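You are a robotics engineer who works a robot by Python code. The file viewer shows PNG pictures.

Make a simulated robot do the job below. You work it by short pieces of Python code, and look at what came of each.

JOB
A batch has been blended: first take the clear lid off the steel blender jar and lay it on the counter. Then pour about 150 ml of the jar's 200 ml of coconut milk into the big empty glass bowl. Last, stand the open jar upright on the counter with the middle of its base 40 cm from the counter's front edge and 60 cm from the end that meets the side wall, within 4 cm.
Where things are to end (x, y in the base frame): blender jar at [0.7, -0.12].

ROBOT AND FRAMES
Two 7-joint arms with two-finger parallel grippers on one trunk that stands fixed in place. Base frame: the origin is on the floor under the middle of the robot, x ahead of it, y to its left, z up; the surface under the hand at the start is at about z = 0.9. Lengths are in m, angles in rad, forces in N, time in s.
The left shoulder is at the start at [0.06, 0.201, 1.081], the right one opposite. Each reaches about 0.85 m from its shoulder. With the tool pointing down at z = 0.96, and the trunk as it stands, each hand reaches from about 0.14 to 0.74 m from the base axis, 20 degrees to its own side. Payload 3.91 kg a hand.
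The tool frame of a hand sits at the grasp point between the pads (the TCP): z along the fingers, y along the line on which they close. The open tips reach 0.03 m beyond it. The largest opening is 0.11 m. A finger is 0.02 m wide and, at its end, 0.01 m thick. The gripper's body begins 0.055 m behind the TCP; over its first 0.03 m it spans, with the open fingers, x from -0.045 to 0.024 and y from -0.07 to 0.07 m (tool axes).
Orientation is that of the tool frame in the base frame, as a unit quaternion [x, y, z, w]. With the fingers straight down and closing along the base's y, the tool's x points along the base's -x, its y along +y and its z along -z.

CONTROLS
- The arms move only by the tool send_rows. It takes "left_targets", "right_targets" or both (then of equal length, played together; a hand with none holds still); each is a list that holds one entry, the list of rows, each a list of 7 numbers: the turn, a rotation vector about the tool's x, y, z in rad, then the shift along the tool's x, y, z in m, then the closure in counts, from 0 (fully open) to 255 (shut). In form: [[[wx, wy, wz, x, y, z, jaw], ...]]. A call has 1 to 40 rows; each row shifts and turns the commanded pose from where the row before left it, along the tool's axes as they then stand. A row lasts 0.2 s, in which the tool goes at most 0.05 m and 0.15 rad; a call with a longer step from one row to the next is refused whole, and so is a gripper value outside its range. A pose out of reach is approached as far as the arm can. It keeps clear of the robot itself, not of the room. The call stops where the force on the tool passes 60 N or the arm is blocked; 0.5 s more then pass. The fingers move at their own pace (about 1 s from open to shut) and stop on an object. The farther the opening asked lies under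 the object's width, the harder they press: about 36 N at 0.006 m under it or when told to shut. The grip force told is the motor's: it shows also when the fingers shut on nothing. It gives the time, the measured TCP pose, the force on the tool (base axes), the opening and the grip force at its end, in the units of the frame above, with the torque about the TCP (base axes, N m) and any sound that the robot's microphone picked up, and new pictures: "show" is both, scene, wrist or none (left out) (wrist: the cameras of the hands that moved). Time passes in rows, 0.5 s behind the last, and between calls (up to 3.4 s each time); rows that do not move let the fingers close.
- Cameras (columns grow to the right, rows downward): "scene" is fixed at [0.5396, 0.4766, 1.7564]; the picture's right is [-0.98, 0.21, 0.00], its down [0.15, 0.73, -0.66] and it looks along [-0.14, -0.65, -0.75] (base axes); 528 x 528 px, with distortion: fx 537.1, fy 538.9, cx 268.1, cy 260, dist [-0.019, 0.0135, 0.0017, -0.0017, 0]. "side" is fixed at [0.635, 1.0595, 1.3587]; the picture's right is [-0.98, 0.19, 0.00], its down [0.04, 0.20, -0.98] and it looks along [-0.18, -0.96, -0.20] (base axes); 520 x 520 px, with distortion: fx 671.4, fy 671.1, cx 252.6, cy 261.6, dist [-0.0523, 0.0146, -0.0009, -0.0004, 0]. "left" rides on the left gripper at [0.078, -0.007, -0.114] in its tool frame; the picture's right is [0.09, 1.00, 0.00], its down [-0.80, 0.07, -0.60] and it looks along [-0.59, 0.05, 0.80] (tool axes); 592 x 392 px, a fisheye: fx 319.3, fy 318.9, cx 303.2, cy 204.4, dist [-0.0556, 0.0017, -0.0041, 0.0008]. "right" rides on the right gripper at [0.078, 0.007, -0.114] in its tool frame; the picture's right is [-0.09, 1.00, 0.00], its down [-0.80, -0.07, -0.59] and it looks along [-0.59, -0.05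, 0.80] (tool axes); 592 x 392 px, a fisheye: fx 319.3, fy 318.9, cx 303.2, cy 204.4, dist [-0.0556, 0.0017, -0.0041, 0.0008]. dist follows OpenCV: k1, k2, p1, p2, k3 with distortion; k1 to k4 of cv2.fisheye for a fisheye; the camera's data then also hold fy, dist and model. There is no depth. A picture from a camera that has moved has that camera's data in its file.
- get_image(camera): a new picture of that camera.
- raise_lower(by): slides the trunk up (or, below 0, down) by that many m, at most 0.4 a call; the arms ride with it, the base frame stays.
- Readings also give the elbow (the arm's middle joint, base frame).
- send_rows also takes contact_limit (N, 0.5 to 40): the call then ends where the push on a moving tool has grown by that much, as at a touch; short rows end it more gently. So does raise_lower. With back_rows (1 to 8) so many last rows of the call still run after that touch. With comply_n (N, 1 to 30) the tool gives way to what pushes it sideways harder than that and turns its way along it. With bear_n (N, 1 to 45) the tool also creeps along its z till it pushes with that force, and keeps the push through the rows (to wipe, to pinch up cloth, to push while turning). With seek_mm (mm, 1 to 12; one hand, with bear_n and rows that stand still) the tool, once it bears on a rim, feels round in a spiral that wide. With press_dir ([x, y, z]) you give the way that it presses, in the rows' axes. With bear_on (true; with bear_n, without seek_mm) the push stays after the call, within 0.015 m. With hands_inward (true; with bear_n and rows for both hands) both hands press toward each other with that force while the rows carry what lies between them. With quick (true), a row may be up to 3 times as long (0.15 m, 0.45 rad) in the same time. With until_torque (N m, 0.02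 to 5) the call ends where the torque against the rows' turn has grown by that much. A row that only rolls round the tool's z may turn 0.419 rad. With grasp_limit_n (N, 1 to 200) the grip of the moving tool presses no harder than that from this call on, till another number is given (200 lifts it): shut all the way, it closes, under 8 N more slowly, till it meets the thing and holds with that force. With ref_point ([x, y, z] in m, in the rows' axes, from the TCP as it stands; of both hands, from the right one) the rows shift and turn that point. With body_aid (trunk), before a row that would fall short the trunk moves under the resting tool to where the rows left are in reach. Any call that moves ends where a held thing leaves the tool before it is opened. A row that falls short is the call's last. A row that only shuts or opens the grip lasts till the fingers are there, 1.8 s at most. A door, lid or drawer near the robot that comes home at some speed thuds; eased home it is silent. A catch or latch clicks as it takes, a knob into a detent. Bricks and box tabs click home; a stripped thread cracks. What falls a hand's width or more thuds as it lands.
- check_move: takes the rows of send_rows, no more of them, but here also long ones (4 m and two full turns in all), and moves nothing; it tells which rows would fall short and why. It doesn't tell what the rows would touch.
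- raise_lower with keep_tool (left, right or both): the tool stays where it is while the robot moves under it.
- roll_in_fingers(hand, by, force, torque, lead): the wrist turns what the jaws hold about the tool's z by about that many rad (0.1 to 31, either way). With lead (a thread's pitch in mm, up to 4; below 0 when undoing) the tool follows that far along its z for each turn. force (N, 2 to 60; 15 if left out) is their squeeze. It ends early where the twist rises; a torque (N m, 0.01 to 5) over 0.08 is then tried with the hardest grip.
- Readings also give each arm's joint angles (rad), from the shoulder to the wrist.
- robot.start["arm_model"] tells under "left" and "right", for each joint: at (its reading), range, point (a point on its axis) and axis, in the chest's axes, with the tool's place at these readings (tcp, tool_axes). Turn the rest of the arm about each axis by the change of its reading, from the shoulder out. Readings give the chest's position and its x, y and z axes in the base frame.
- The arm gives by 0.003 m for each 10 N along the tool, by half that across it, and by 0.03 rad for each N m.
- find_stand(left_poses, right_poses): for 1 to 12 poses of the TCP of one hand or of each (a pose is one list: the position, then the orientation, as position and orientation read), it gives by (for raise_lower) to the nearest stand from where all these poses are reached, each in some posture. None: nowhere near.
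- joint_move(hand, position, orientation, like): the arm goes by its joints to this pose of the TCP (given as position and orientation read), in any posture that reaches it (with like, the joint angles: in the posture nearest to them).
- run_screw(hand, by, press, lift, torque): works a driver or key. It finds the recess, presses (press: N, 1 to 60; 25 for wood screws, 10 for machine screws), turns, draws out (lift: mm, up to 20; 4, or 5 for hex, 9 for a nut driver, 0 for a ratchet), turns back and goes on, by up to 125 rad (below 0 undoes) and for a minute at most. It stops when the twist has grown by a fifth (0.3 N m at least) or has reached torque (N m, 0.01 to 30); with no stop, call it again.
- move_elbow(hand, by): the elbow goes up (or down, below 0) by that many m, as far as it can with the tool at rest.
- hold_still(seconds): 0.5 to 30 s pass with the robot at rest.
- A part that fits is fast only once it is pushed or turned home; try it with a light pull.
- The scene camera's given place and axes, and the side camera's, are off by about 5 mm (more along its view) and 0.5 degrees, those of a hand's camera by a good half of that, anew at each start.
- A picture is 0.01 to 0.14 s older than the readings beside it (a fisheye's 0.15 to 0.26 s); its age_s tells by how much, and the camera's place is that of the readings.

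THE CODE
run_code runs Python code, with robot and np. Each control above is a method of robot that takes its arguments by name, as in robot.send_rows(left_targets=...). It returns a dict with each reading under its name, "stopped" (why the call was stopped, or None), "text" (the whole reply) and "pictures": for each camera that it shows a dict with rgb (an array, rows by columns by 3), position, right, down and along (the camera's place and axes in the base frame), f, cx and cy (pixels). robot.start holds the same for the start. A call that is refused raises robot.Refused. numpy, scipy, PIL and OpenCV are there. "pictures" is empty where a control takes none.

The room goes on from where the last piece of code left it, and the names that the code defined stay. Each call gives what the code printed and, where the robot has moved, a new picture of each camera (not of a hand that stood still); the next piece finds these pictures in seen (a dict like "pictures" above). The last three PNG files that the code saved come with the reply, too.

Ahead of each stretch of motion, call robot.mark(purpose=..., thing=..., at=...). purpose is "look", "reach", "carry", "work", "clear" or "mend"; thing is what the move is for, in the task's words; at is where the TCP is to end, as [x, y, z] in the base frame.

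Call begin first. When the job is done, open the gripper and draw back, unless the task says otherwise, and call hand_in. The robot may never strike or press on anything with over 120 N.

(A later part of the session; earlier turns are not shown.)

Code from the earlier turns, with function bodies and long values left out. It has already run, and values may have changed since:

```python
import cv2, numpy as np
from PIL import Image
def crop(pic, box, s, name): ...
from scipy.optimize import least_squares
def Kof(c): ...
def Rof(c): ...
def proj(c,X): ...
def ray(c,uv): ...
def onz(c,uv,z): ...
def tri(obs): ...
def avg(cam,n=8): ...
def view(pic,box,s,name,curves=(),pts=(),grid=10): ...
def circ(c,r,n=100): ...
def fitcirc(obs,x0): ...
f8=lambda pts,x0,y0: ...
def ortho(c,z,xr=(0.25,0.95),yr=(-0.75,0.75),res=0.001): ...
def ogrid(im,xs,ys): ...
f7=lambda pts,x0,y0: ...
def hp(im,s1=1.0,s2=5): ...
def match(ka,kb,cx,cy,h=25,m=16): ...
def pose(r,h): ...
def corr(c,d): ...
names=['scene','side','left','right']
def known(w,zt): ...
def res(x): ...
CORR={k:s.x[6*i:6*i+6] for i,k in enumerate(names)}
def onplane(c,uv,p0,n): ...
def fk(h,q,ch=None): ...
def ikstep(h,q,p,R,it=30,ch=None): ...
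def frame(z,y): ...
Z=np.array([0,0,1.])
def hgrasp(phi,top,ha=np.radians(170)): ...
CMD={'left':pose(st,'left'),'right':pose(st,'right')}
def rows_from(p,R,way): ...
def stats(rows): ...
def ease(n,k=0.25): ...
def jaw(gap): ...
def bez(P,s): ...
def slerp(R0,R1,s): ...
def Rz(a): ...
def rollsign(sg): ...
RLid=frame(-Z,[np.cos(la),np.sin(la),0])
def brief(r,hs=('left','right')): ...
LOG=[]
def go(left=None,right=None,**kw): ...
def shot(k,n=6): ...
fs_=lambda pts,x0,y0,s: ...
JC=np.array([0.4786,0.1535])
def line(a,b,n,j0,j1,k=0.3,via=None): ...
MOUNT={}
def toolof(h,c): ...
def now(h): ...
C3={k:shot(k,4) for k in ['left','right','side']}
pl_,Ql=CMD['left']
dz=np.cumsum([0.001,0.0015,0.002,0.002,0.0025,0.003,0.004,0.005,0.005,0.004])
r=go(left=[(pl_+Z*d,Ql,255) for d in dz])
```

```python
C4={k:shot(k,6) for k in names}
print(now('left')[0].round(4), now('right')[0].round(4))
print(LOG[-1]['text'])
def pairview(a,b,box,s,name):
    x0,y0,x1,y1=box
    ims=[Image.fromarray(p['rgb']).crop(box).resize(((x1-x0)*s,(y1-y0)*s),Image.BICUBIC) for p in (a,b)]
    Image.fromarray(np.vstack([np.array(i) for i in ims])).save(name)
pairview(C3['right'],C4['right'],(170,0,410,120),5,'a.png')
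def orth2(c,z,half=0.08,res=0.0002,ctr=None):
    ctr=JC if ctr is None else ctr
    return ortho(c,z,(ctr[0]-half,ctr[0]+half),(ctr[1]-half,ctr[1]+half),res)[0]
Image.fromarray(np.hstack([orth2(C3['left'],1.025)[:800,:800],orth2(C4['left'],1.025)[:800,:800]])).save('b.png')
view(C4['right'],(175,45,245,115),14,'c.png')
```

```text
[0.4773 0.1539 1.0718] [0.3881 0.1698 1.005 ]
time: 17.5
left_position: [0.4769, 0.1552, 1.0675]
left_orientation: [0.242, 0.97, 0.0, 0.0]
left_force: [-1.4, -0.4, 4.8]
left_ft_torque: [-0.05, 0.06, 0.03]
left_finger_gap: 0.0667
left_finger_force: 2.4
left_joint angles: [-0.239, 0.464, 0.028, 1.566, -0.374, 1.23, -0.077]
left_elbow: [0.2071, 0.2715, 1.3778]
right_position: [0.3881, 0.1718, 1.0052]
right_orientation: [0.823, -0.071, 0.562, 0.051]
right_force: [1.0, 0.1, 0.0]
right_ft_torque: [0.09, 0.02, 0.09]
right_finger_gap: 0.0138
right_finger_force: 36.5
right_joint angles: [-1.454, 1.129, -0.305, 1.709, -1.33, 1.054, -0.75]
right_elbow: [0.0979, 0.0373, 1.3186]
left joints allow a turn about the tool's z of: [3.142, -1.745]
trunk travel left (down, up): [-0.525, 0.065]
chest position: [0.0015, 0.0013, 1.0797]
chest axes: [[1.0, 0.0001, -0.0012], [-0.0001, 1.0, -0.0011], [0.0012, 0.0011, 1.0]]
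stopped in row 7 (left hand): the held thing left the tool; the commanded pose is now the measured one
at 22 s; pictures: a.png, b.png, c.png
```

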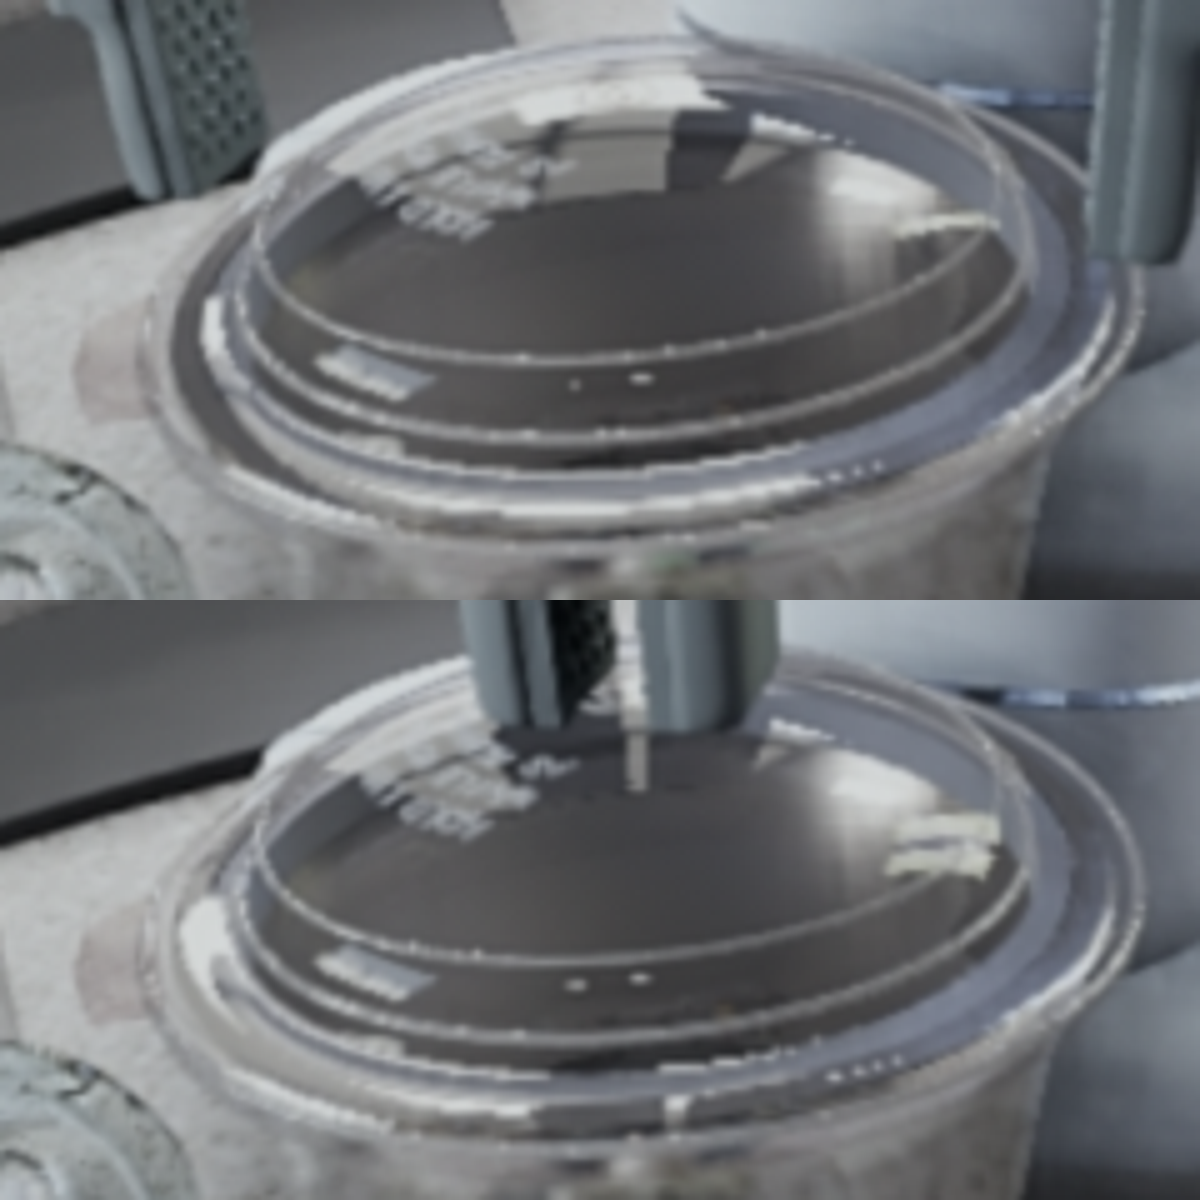

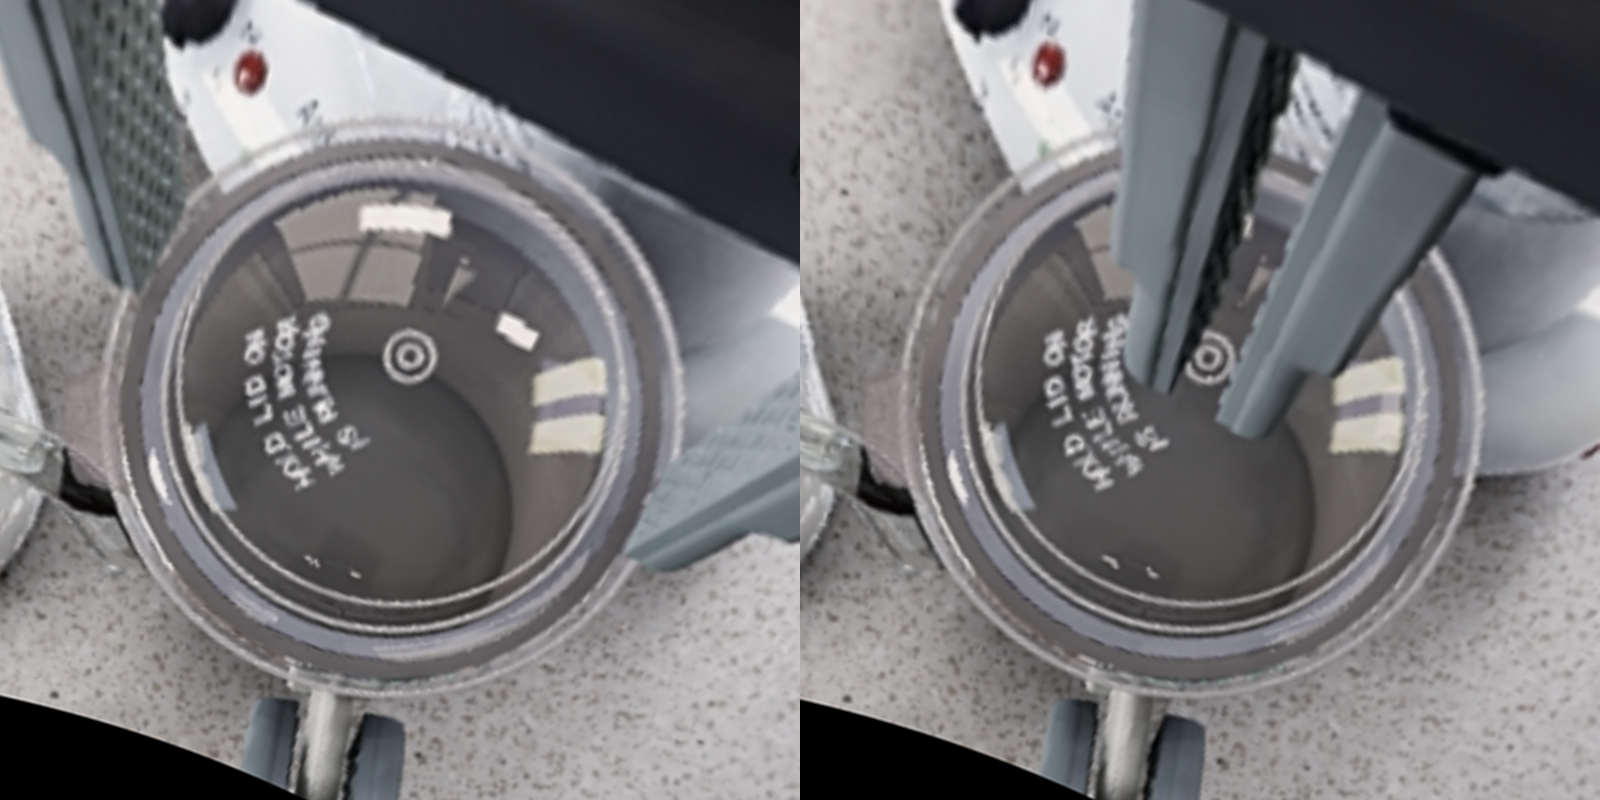

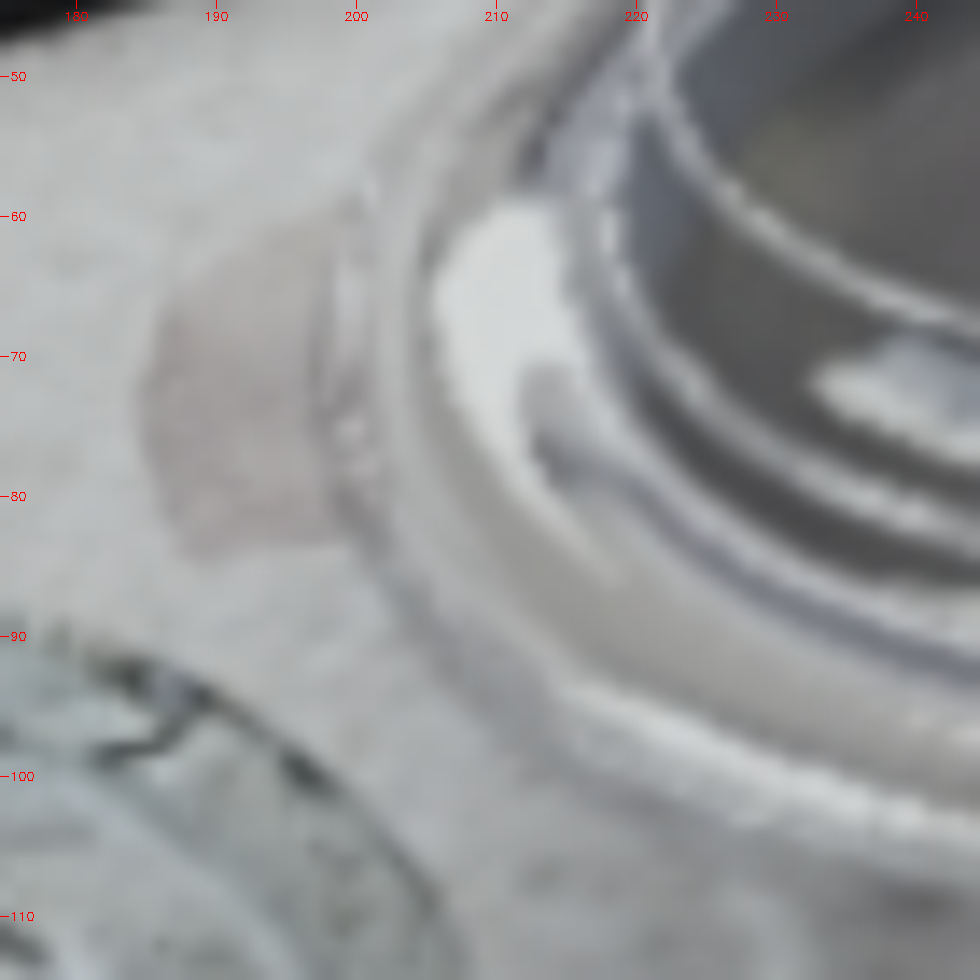

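```python
r=robot.hold_still(seconds=1.0); print(r['text'])
```

```text
time: 23.3
left_position: [0.4783, 0.1534, 1.0737]
left_orientation: [0.243, 0.97, 0.001, 0.004]
left_force: [-0.8, -2.0, 17.5]
left_mean force: [-1.72, -1.55, 17.68]
left_ft_torque: [-0.05, 0.15, 0.03]
left_finger_gap: 0.0008
left_finger_force: 4.1
left_joint angles: [-0.244, 0.459, 0.031, 1.56, -0.375, 1.237, -0.075]
left_elbow: [0.2045, 0.272, 1.3779]
right_position: [0.388, 0.1717, 1.0052]
right_orientation: [0.823, -0.07, 0.562, 0.05]
right_force: [2.2, 0.6, -0.2]
right_mean force: [1.5, 0.76, -0.15]
right_ft_torque: [0.06, 0.04, 0.09]
right_finger_gap: 0.0138
right_finger_force: 35.5
right_joint angles: [-1.452, 1.129, -0.305, 1.709, -1.332, 1.052, -0.75]
right_elbow: [0.0979, 0.0373, 1.3186]
trunk travel left (down, up): [-0.525, 0.065]
chest position: [0.001, 0.0017, 1.0811]
chest axes: [[1.0, 0.0, -0.0006], [0.0, 1.0, -0.0008], [0.0006, 0.0008, 1.0]]
at 23 s; pictures: scene, side
```

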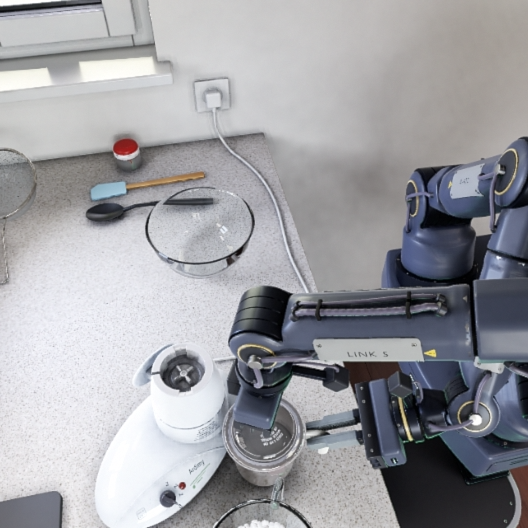

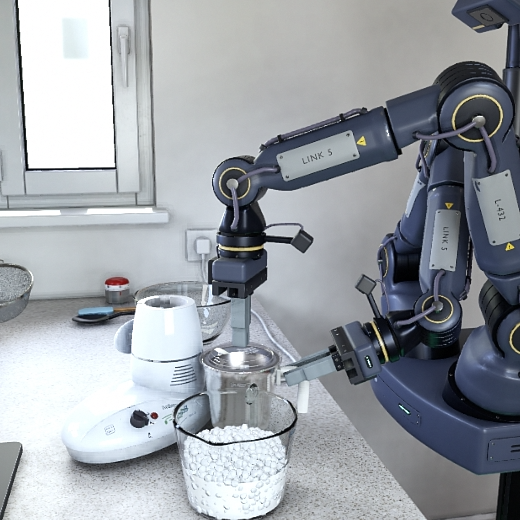

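```python
CMD['left']=(np.array([0.4780,0.1545,1.0680]),RLid)
u=lambda a:np.array([np.cos(np.radians(a)),np.sin(np.radians(a)),0])
RL2=frame(-Z,u(100)); print(RL2[:,0])
pA=np.r_[JC,1.0475]+u(190)*0.036
p0=CMD['left'][0]
wL=[]
for i,s_ in enumerate(ease(15,0.25)):
    P=bez([p0,p0+Z*0.035,pA+Z*0.055,pA+Z*0.05,pA],s_)
    wL.append((P,slerp(RLid,RL2,min(1,s_/0.7)),0))
for P,Q,_ in wL: print(P.round(4),np.linalg.norm(P[:2]-JC).round(4))
rows=rows_from(*CMD['left'],wL); print(stats(rows))
print(robot.check_move(left_targets=[rows+rows_from(pA,RL2,[(pA-u(190)*0.01,RL2,0),(pA-u(190)*0.01+Z*0.05,RL2,0)])])['text'])
```

```text
[-0.98480775 -0.17364818  0.        ]
[0.4779 0.1545 1.071 ] 0.0012
[0.4772 0.1543 1.0761] 0.0016
[0.4753 0.1539 1.0823] 0.0033
[0.4715 0.1531 1.0886] 0.0071
[0.4666 0.1521 1.0931] 0.0121
[0.4613 0.151  1.0956] 0.0174
[0.4563 0.15   1.0962] 0.0225
[0.4519 0.1491 1.0949] 0.027
[0.4484 0.1483 1.0916] 0.0307
[0.4458 0.1478 1.0861] 0.0333
[0.4442 0.1475 1.0783] 0.035
[0.4434 0.1473 1.0685] 0.0358
[0.4432 0.1473 1.0592] 0.036
[0.4431 0.1472 1.0518] 0.036
[0.4431 0.1472 1.0475] 0.036
(15, np.float64(0.08), np.float64(0.0099))
every row is in reach
at 23 s; pictures: scene, side
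```

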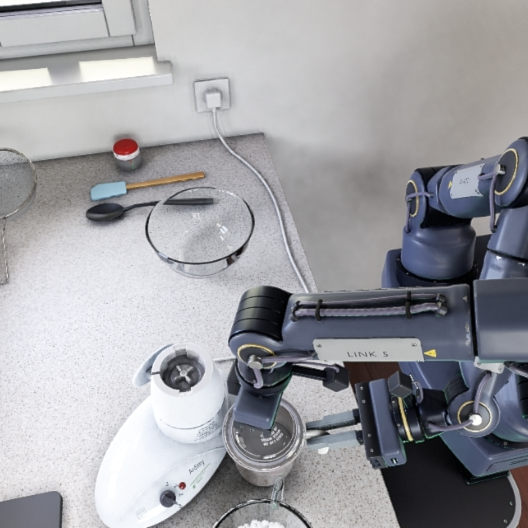

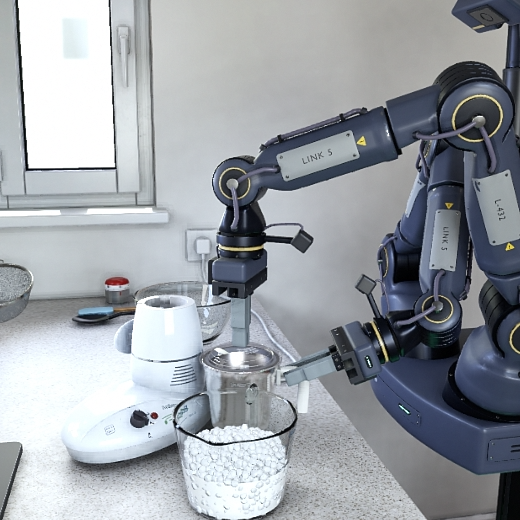

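```python
robot.mark(purpose='mend',thing='clear lid',at=[float(v) for v in pA])
r=go(left=wL,grasp_limit_n=200)
C5={k:shot(k,4) for k in ['left','right','side']}
p_,Q_=now('left'); print(p_.round(4))
view(C5['left'],(170,80,450,260),4,'b.png',[circ([*JC,1.024],0.058)],[[*JC,1.0433]])
view(C5['right'],(150,0,450,170),4,'a.png')
view(C5['side'],(190,300,370,430),6,'c.png')
```

```text
t 26.5 stopped None chest [0.002, 0.0008, 1.0803]
left [0.4428 0.1492 1.0447] err mm [-0.3  2.  -2.8] deg [ 0.36 -0.2  -0.02] F [-0.5, 0.1, -0.5] T [-0.03, 0.0, 0.03] gap 0.1099 grip 0.0 q [-0.351, 0.41, -0.087, 1.738, -0.346, 1.114, 0.614]
right [0.388  0.1718 1.0053] err mm [-1.2  0.5  1.6] deg [-0.33  0.47 -0.  ] F [0.5, 0.2, 1.2] T [-0.06, 0.07, 0.04] gap 0.0138 grip 35.9 q [-1.454, 1.127, -0.305, 1.709, -1.328, 1.054, -0.754]
[0.441  0.1475 1.0436]
at 27 s; pictures: scene, left, side, b.png, a.png, c.png
```

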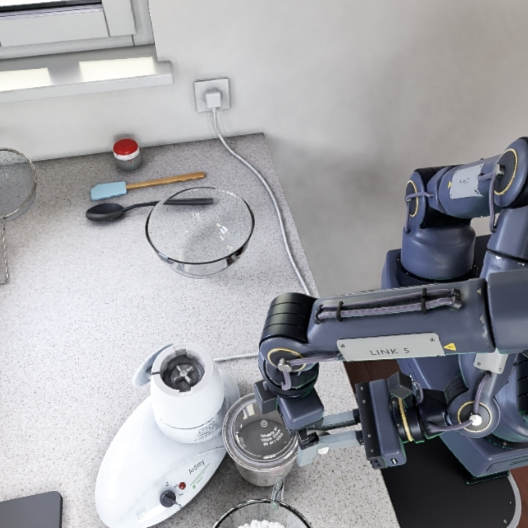

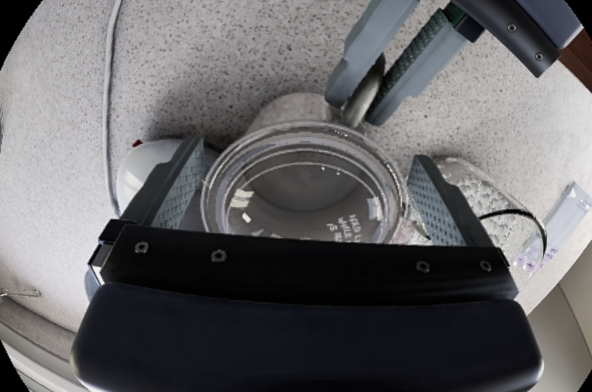

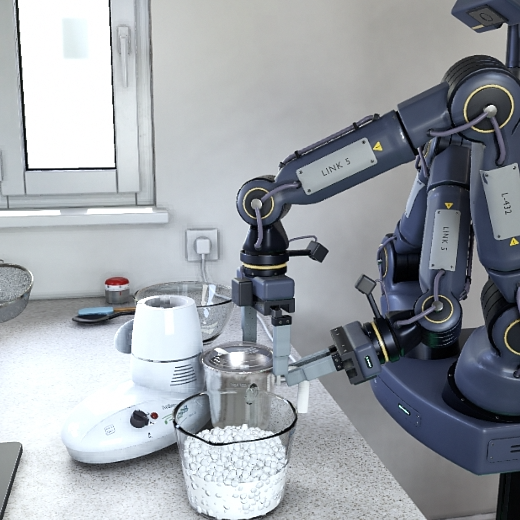

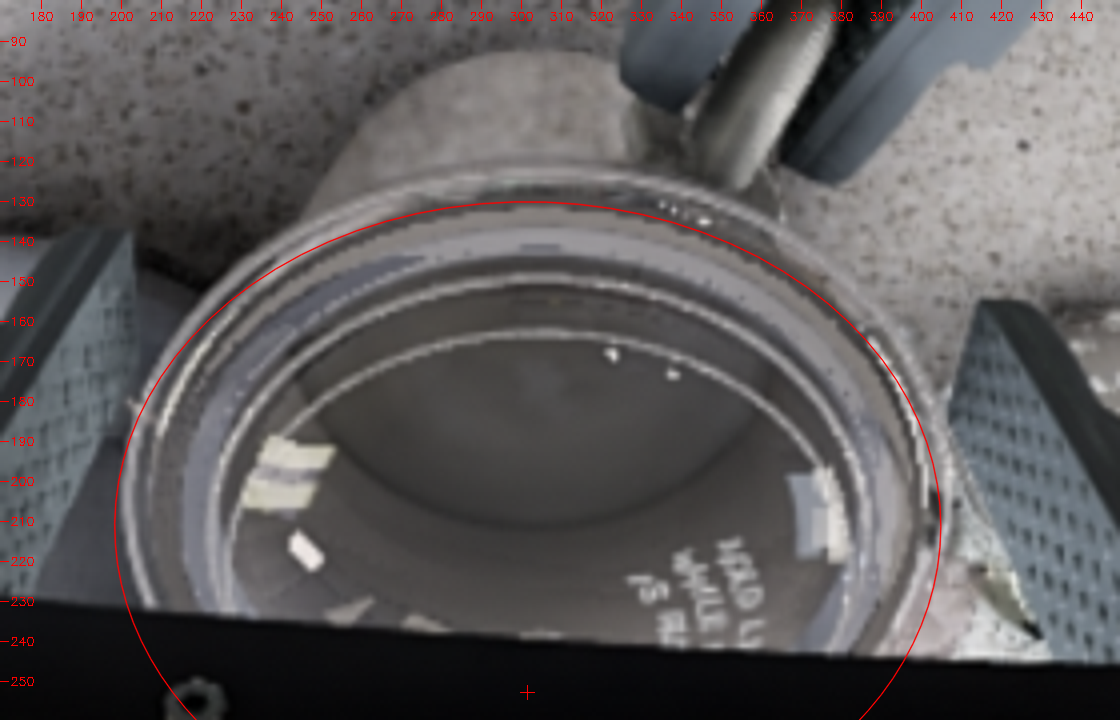

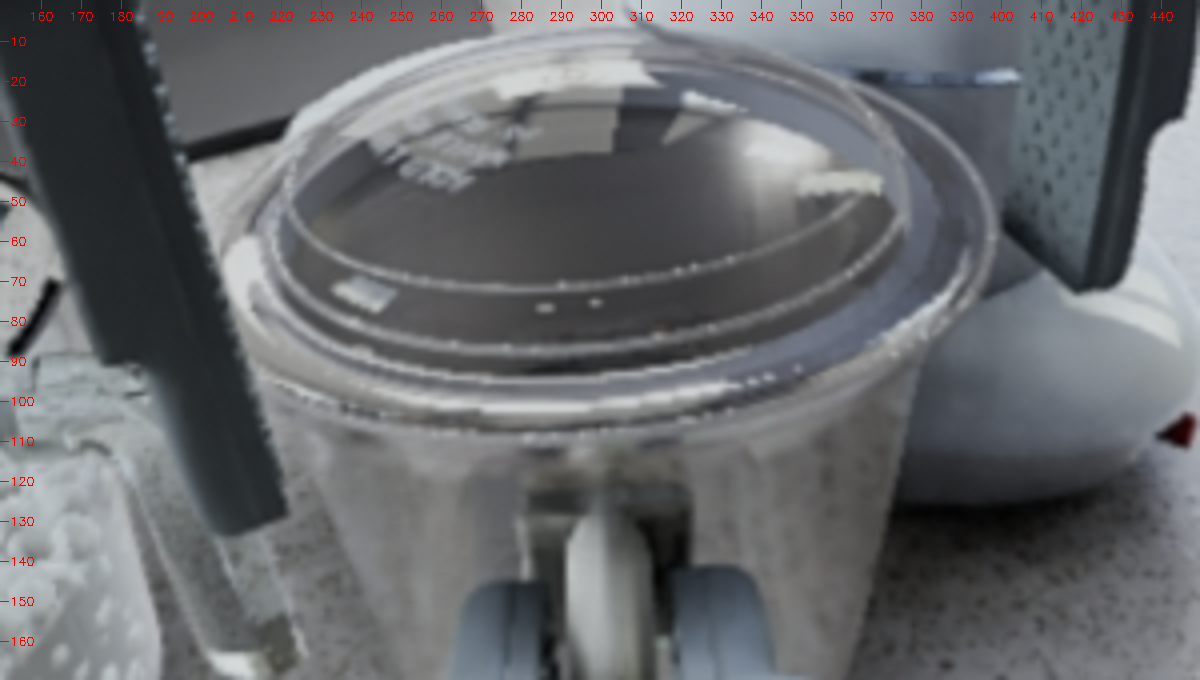

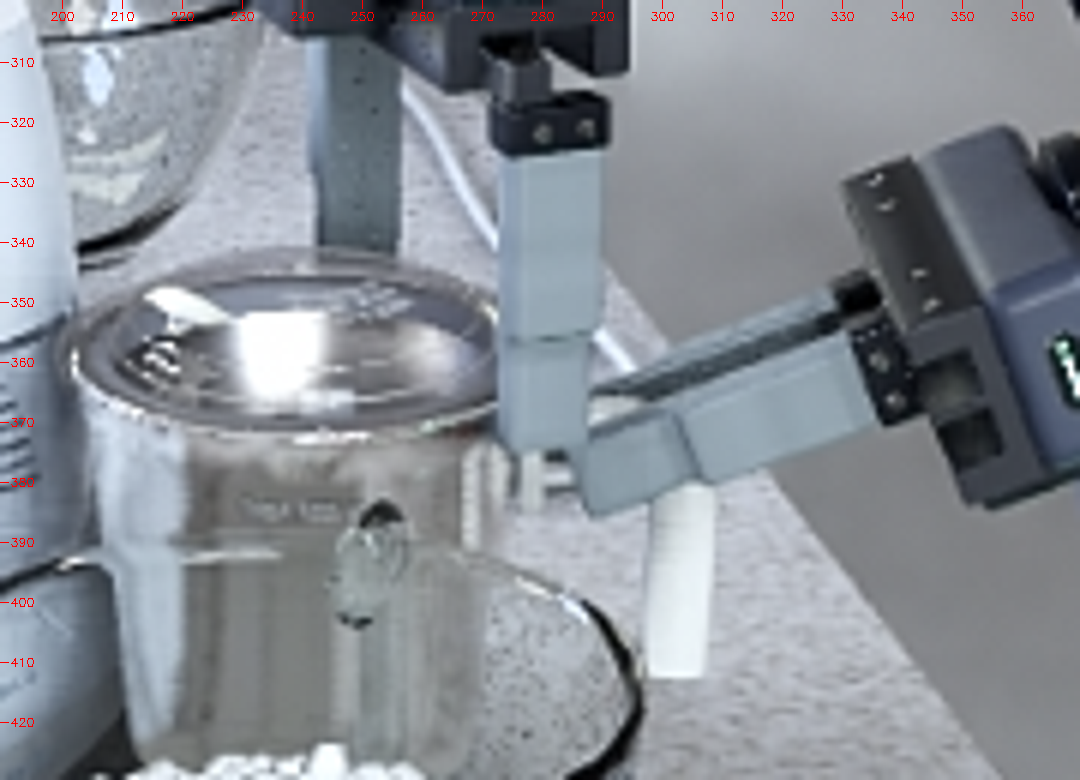

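```python
def intool(h,c):
    c=dict(c); p_,Q_=MOUNT[h]; c['position']=p_.copy(); c['right'],c['down'],c['along']=Q_.T
    return corr(c,CORR[h])
def ridge(pic,curve,half=4):
    g=cv2.cvtColor(pic['rgb'],cv2.COLOR_RGB2GRAY).astype(np.float32)
    from scipy.ndimage import map_coordinates as mc
    q=proj(pic,curve); t=np.gradient(q,axis=0); t/=np.linalg.norm(t,axis=1,keepdims=True); nrm=np.c_[-t[:,1],t[:,0]]
    out=[]; ss=np.arange(-half,half+.01,0.1)
    for a,b in zip(q,nrm):
        P=a+ss[:,None]*b
        v=lambda d: mc(g,[P[:,1]+d*b[1],P[:,0]+d*b[0]],order=3,prefilter=False)
        rr=2*v(0)-v(1.6)-v(-1.6); k=rr.argmax()
        if 0<k<len(ss)-1 and rr[k]>12: out.append(P[k])
    return np.array(out)
cT=intool('left',C5['left'])
base5=fs_([(222,470),(240,420),(300,350),(400,300),(540,277),(650,290),(750,340),(820,415),(860,510),(868,570),(220,560)],170,80,4)
sh5=fs_([(290,430),(350,380),(450,342),(540,332),(640,345),(730,385),(800,440),(232,540)],170,80,4)
fl5=fs_([(122,480),(135,400),(200,305),(320,215),(430,178),(540,165),(650,178),(780,230),(880,325),(940,430),(950,510),(148,600)],170,80,4)
def rr(p):
    out=[]
    for pts,rad,dz in ((base5,p[3],0),(sh5,p[4],p[5]),(fl5,p[6],-0.002)):
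        X=onz(cT,pts,p[2]-dz); out.append((np.linalg.norm(X[:,:2]-p[:2],axis=1)-rad)*1000/0.25)
    out.append([(p[3]-0.046)/0.0003,(p[4]-0.0423)/0.001,(p[5]-0.0075)/0.002])
    return np.concatenate(out)
s=least_squares(rr,[-0.036,0,0.02,0.046,0.0423,0.0075,0.058],x_scale=0.001); print(s.x.round(4),s.fun.round(1))
print(proj(cT,[[a,b,0.03] for b in (-.055,.055) for a in (.009,-.009)]))
```

```text
[-0.0367  0.0005  0.0227  0.0458  0.0419  0.007   0.0591] [-0.6  1.7  2.4 -0.4 -0.9  0.6 -1.1 -3.2 -0.8  5.6 -4.  -1.   0.3 -0.2
 -0.   0.2 -0.5  1.6 -0.4  1.4  3.7  0.4  0.4 -0.2  0.7  0.4 -0.1 -3.9
 -0.6  0.4 -2.7 -0.7 -0.4 -0.2]
[[202.91836534 136.61388646]
 [205.10780264 166.99066375]
 [414.15868753 153.45644166]
 [406.08429321 181.93679868]]
at 27 s; pictures: none, as the robot has not moved
```

```python
robot.mark(purpose='mend',thing='clear lid',at=[0.450,0.1485,1.046])
p0,Ql=CMD['left']
wL=[(p0+Ql@[-0.0012*(i+1),0.0005*min(1,(i+1)/3),-0.0015*min(1,(i+1)/3)],Ql,0) for i in range(13)]
r=go(left=wL,contact_limit=4)
C6={k:shot(k,4) for k in ['left','right']}
print(now('left')[0].round(4))
view(C6['left'],(170,80,450,260),4,'b.png')
view(C6['right'],(150,0,450,170),4,'a.png')
```

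```text
t 28.3 stopped stopped in row 6 (left hand): the force on the tool changed by as much as was asked; the commanded pose now lies on the row's line, as far along as the tool got chest [0.0022, 0.0007, 1.0803]
left [0.4461 0.1487 1.0457] err mm [0. 0. 0.] deg [0. 0. 0.] F [0.1, -0.8, -0.6] T [-0.03, -0.01, 0.01] gap 0.1099 grip 0.1 q [-0.346, 0.419, -0.087, 1.717, -0.34, 1.127, 0.607]
right [0.3886 0.1717 1.0051] err mm [-0.6  0.4  1.4] deg [-0.27  0.05  0.06] F [2.2, 0.5, 0.0] T [-0.05, 0.03, 0.07] gap 0.0138 grip 36.2 q [-1.454, 1.129, -0.307, 1.709, -1.33, 1.054, -0.75]
[0.4461 0.1489 1.0459]
at 28 s; pictures: scene, left, side, b.png, a.png
```

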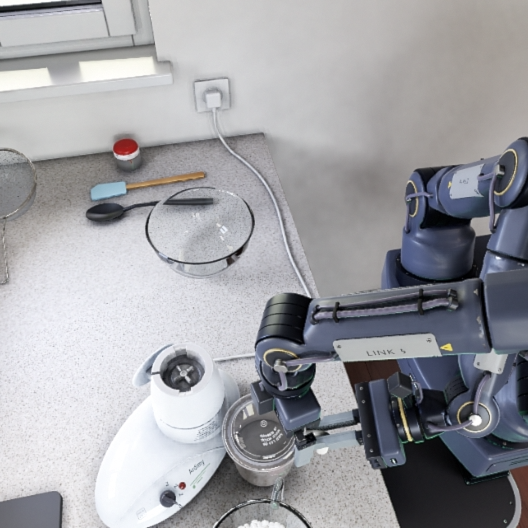

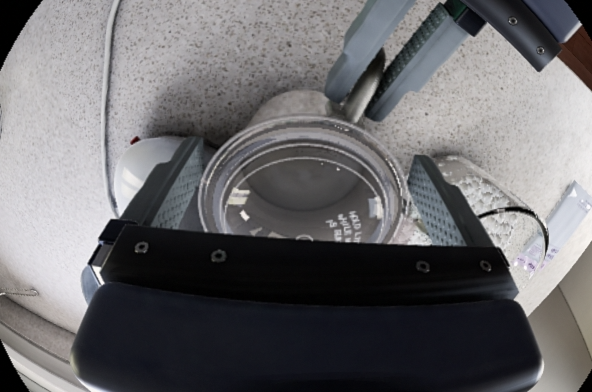

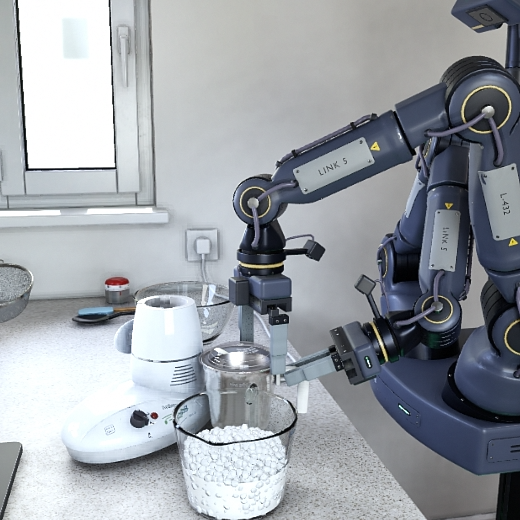

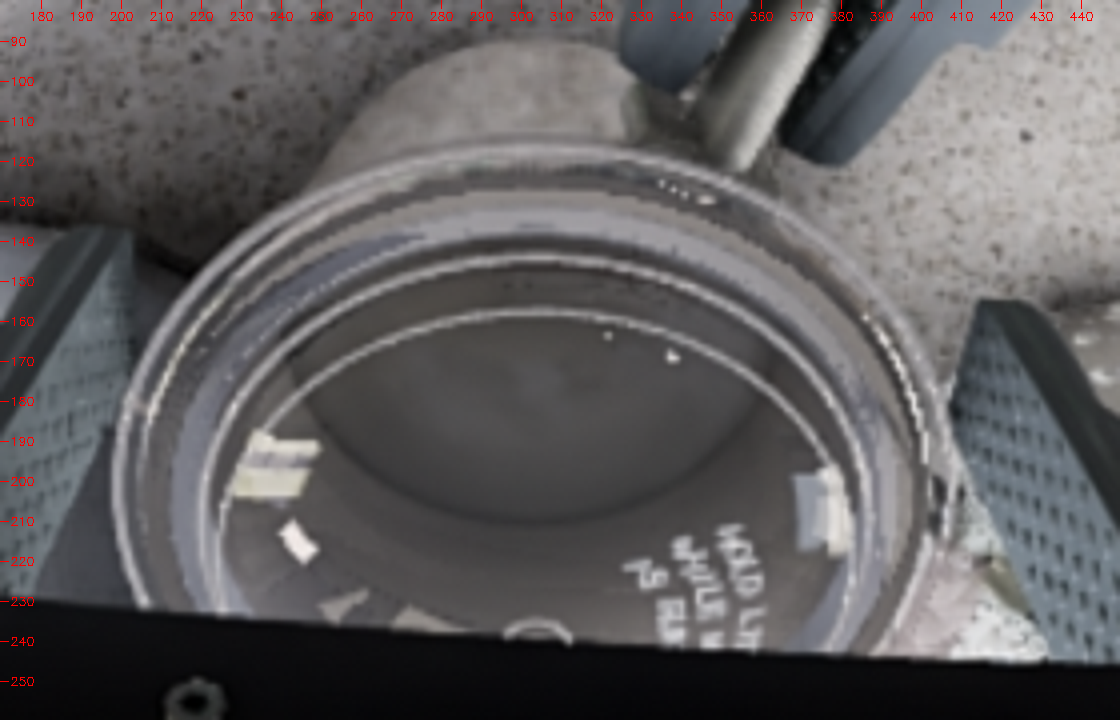

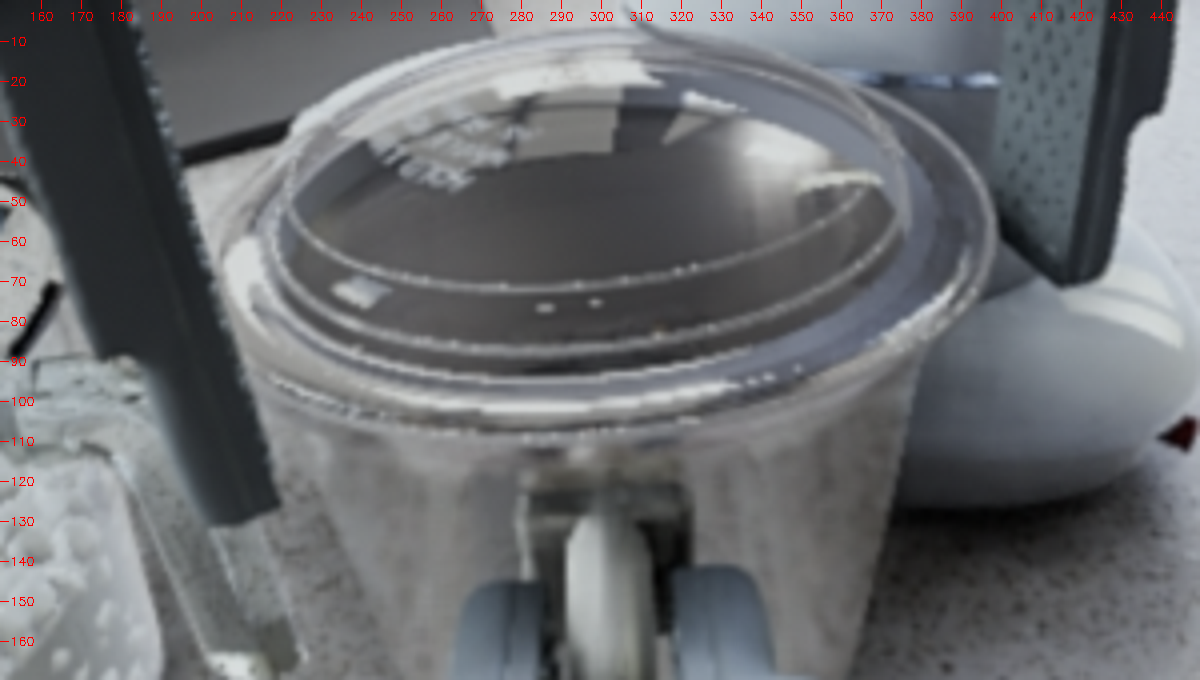

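```python
CMD['left']=(np.array([0.4465,0.1487,1.0458]),RL2)
p0,Ql=CMD['left']; p1=p0+Ql@[-0.0008,0,0]
robot.mark(purpose='mend',thing='clear lid',at=[float(v) for v in p1])
r=go(left=[(p1,Ql,0),(p1,Ql,255)]+[(p1,Ql,255)]*5,grasp_limit_n=26)
print([ (k,r[k]) for k in r if 'mean' in k])
C7={k:shot(k,4) for k in ['left','right']}
print(now('left')[0].round(4))
view(C7['left'],(170,80,450,260),4,'b.png')
view(C7['right'],(150,0,450,170),4,'a.png')
```

```text
t 29.9 stopped None chest [0.0018, 0.0007, 1.0803]
left [0.4486 0.1491 1.045 ] err mm [ 1.3  0.3 -0.8] deg [ 0.1   0.12 -0.13] F [-3.2, -0.1, 0.6] T [0.0, 0.06, 0.04] gap 0.1091 grip 21.1 q [-0.342, 0.421, -0.087, 1.714, -0.339, 1.127, 0.599]
right [0.3889 0.1708 1.004 ] err mm [-0.3 -0.5  0.3] deg [-0.24  0.37  0.07] F [1.7, -0.1, -0.1] T [-0.01, 0.08, -0.01] gap 0.0138 grip 35.8 q [-1.452, 1.129, -0.305, 1.705, -1.328, 1.054, -0.754]
[('left_mean force', [-2.93, -0.23, -0.13]), ('right_mean force', [1.92, -0.09, -0.09])]
[0.4465 0.1492 1.046 ]
at 30 s; pictures: scene, side, b.png, a.png
```

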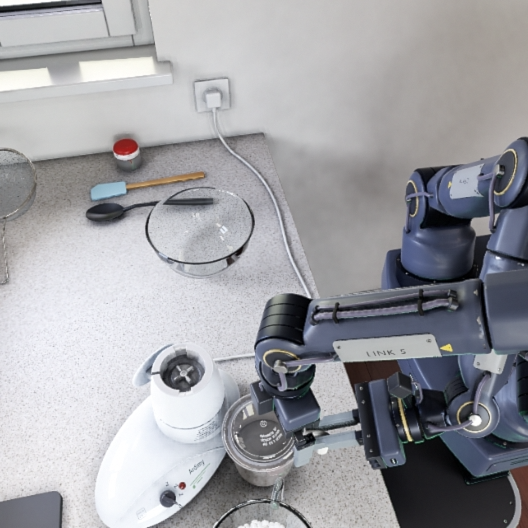

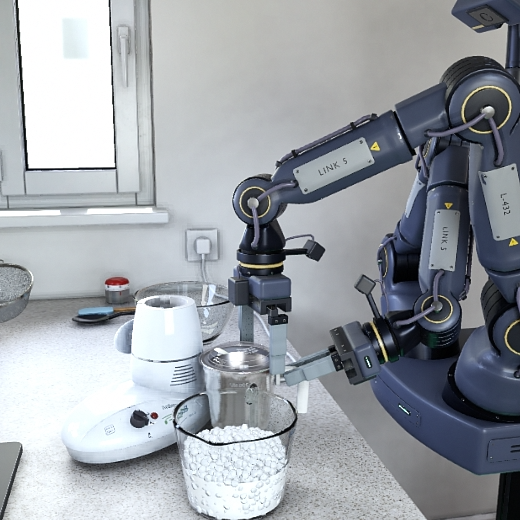

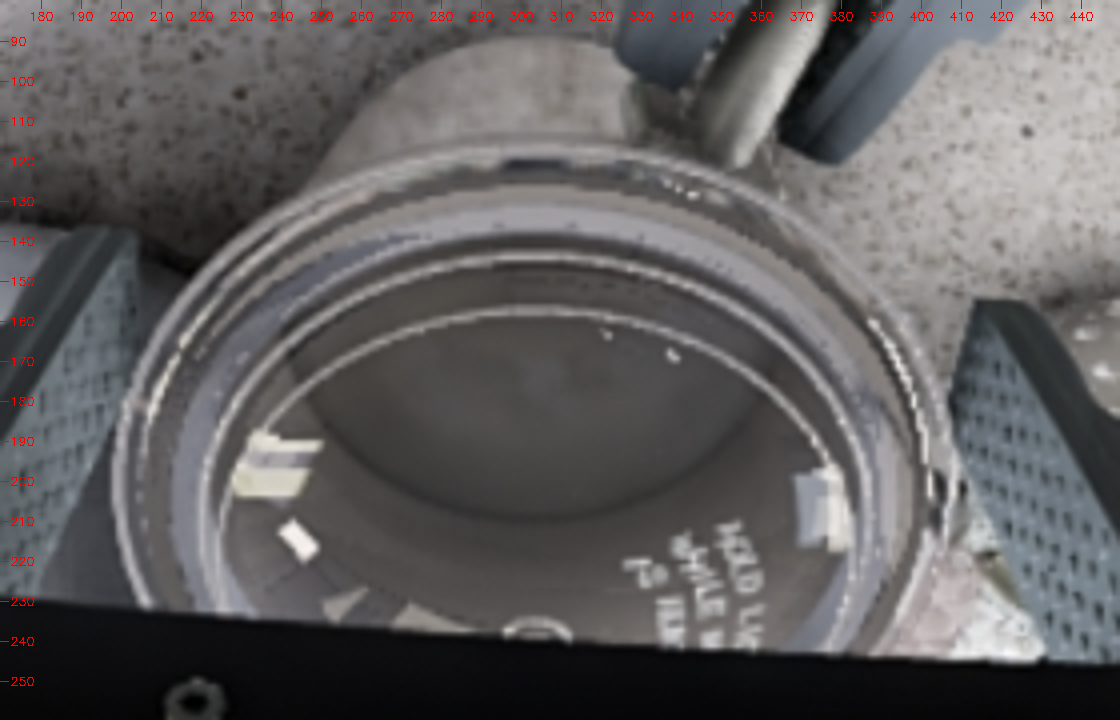

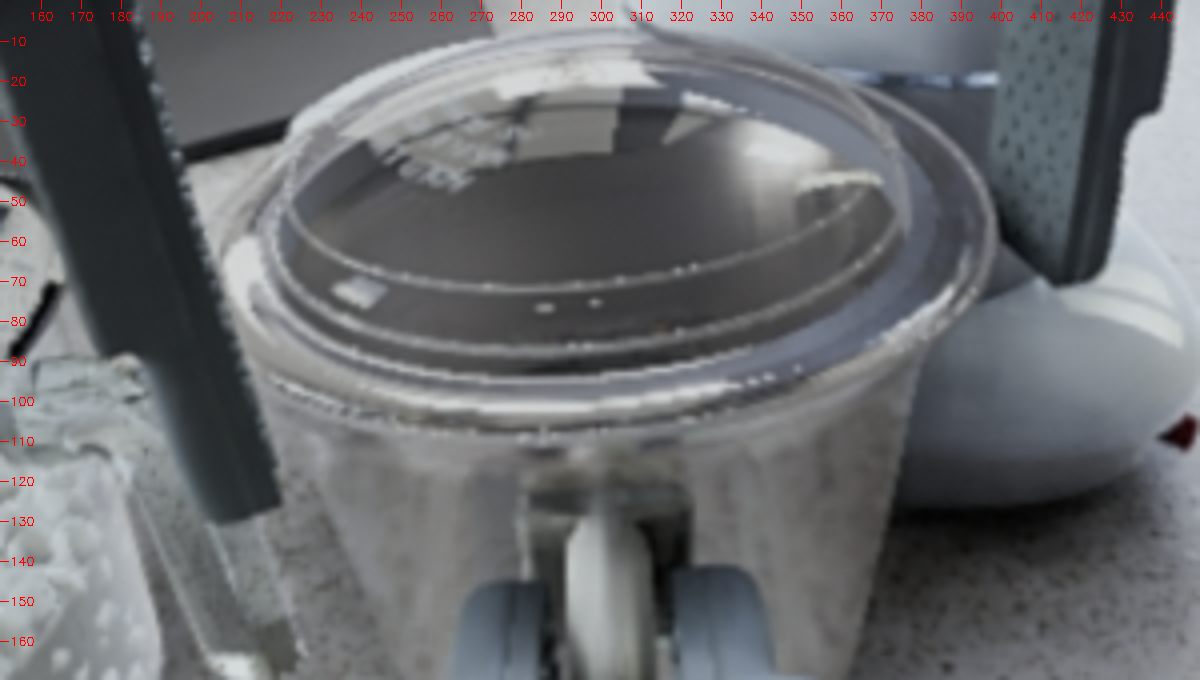

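```python
p0,Ql=CMD['left']
robot.mark(purpose='carry',thing='clear lid',at=[0.4465,0.1487,1.054])
dz=np.cumsum([0.0005,0.001,0.001,0.0015,0.002,0.002])
wL=[(p0+Z*d+Ql@[0.0007*min(1,(i+1)/2),0,0],Ql,255) for i,d in enumerate(dz)]
r=go(left=wL)
C8={k:shot(k,3) for k in ['left','right','side']}
print(now('left')[0].round(4))
view(C8['left'],(170,80,450,260),4,'b.png')
view(C8['right'],(150,0,450,170),4,'a.png')
view(C8['side'],(190,300,370,430),6,'c.png')
```

```text
t 31.4 stopped None chest [0.0021, 0.0007, 1.0803]
left [0.4467 0.1499 1.0542] err mm [0.1 1.2 0.4] deg [ 0.11  0.01 -0.24] F [0.1, 0.7, 0.3] T [-0.02, 0.03, -0.04] gap 0.1091 grip 21.6 q [-0.349, 0.407, -0.084, 1.703, -0.337, 1.148, 0.599]
right [0.3887 0.1708 1.0039] err mm [-0.5 -0.5  0.2] deg [-0.24  0.37  0.07] F [0.1, -0.5, 0.5] T [-0.01, 0.0, -0.04] gap 0.0138 grip 35.7 q [-1.452, 1.129, -0.305, 1.705, -1.328, 1.056, -0.754]
[0.4463 0.1486 1.0552]
at 31 s; pictures: scene, left, side, b.png, a.png, c.png
```

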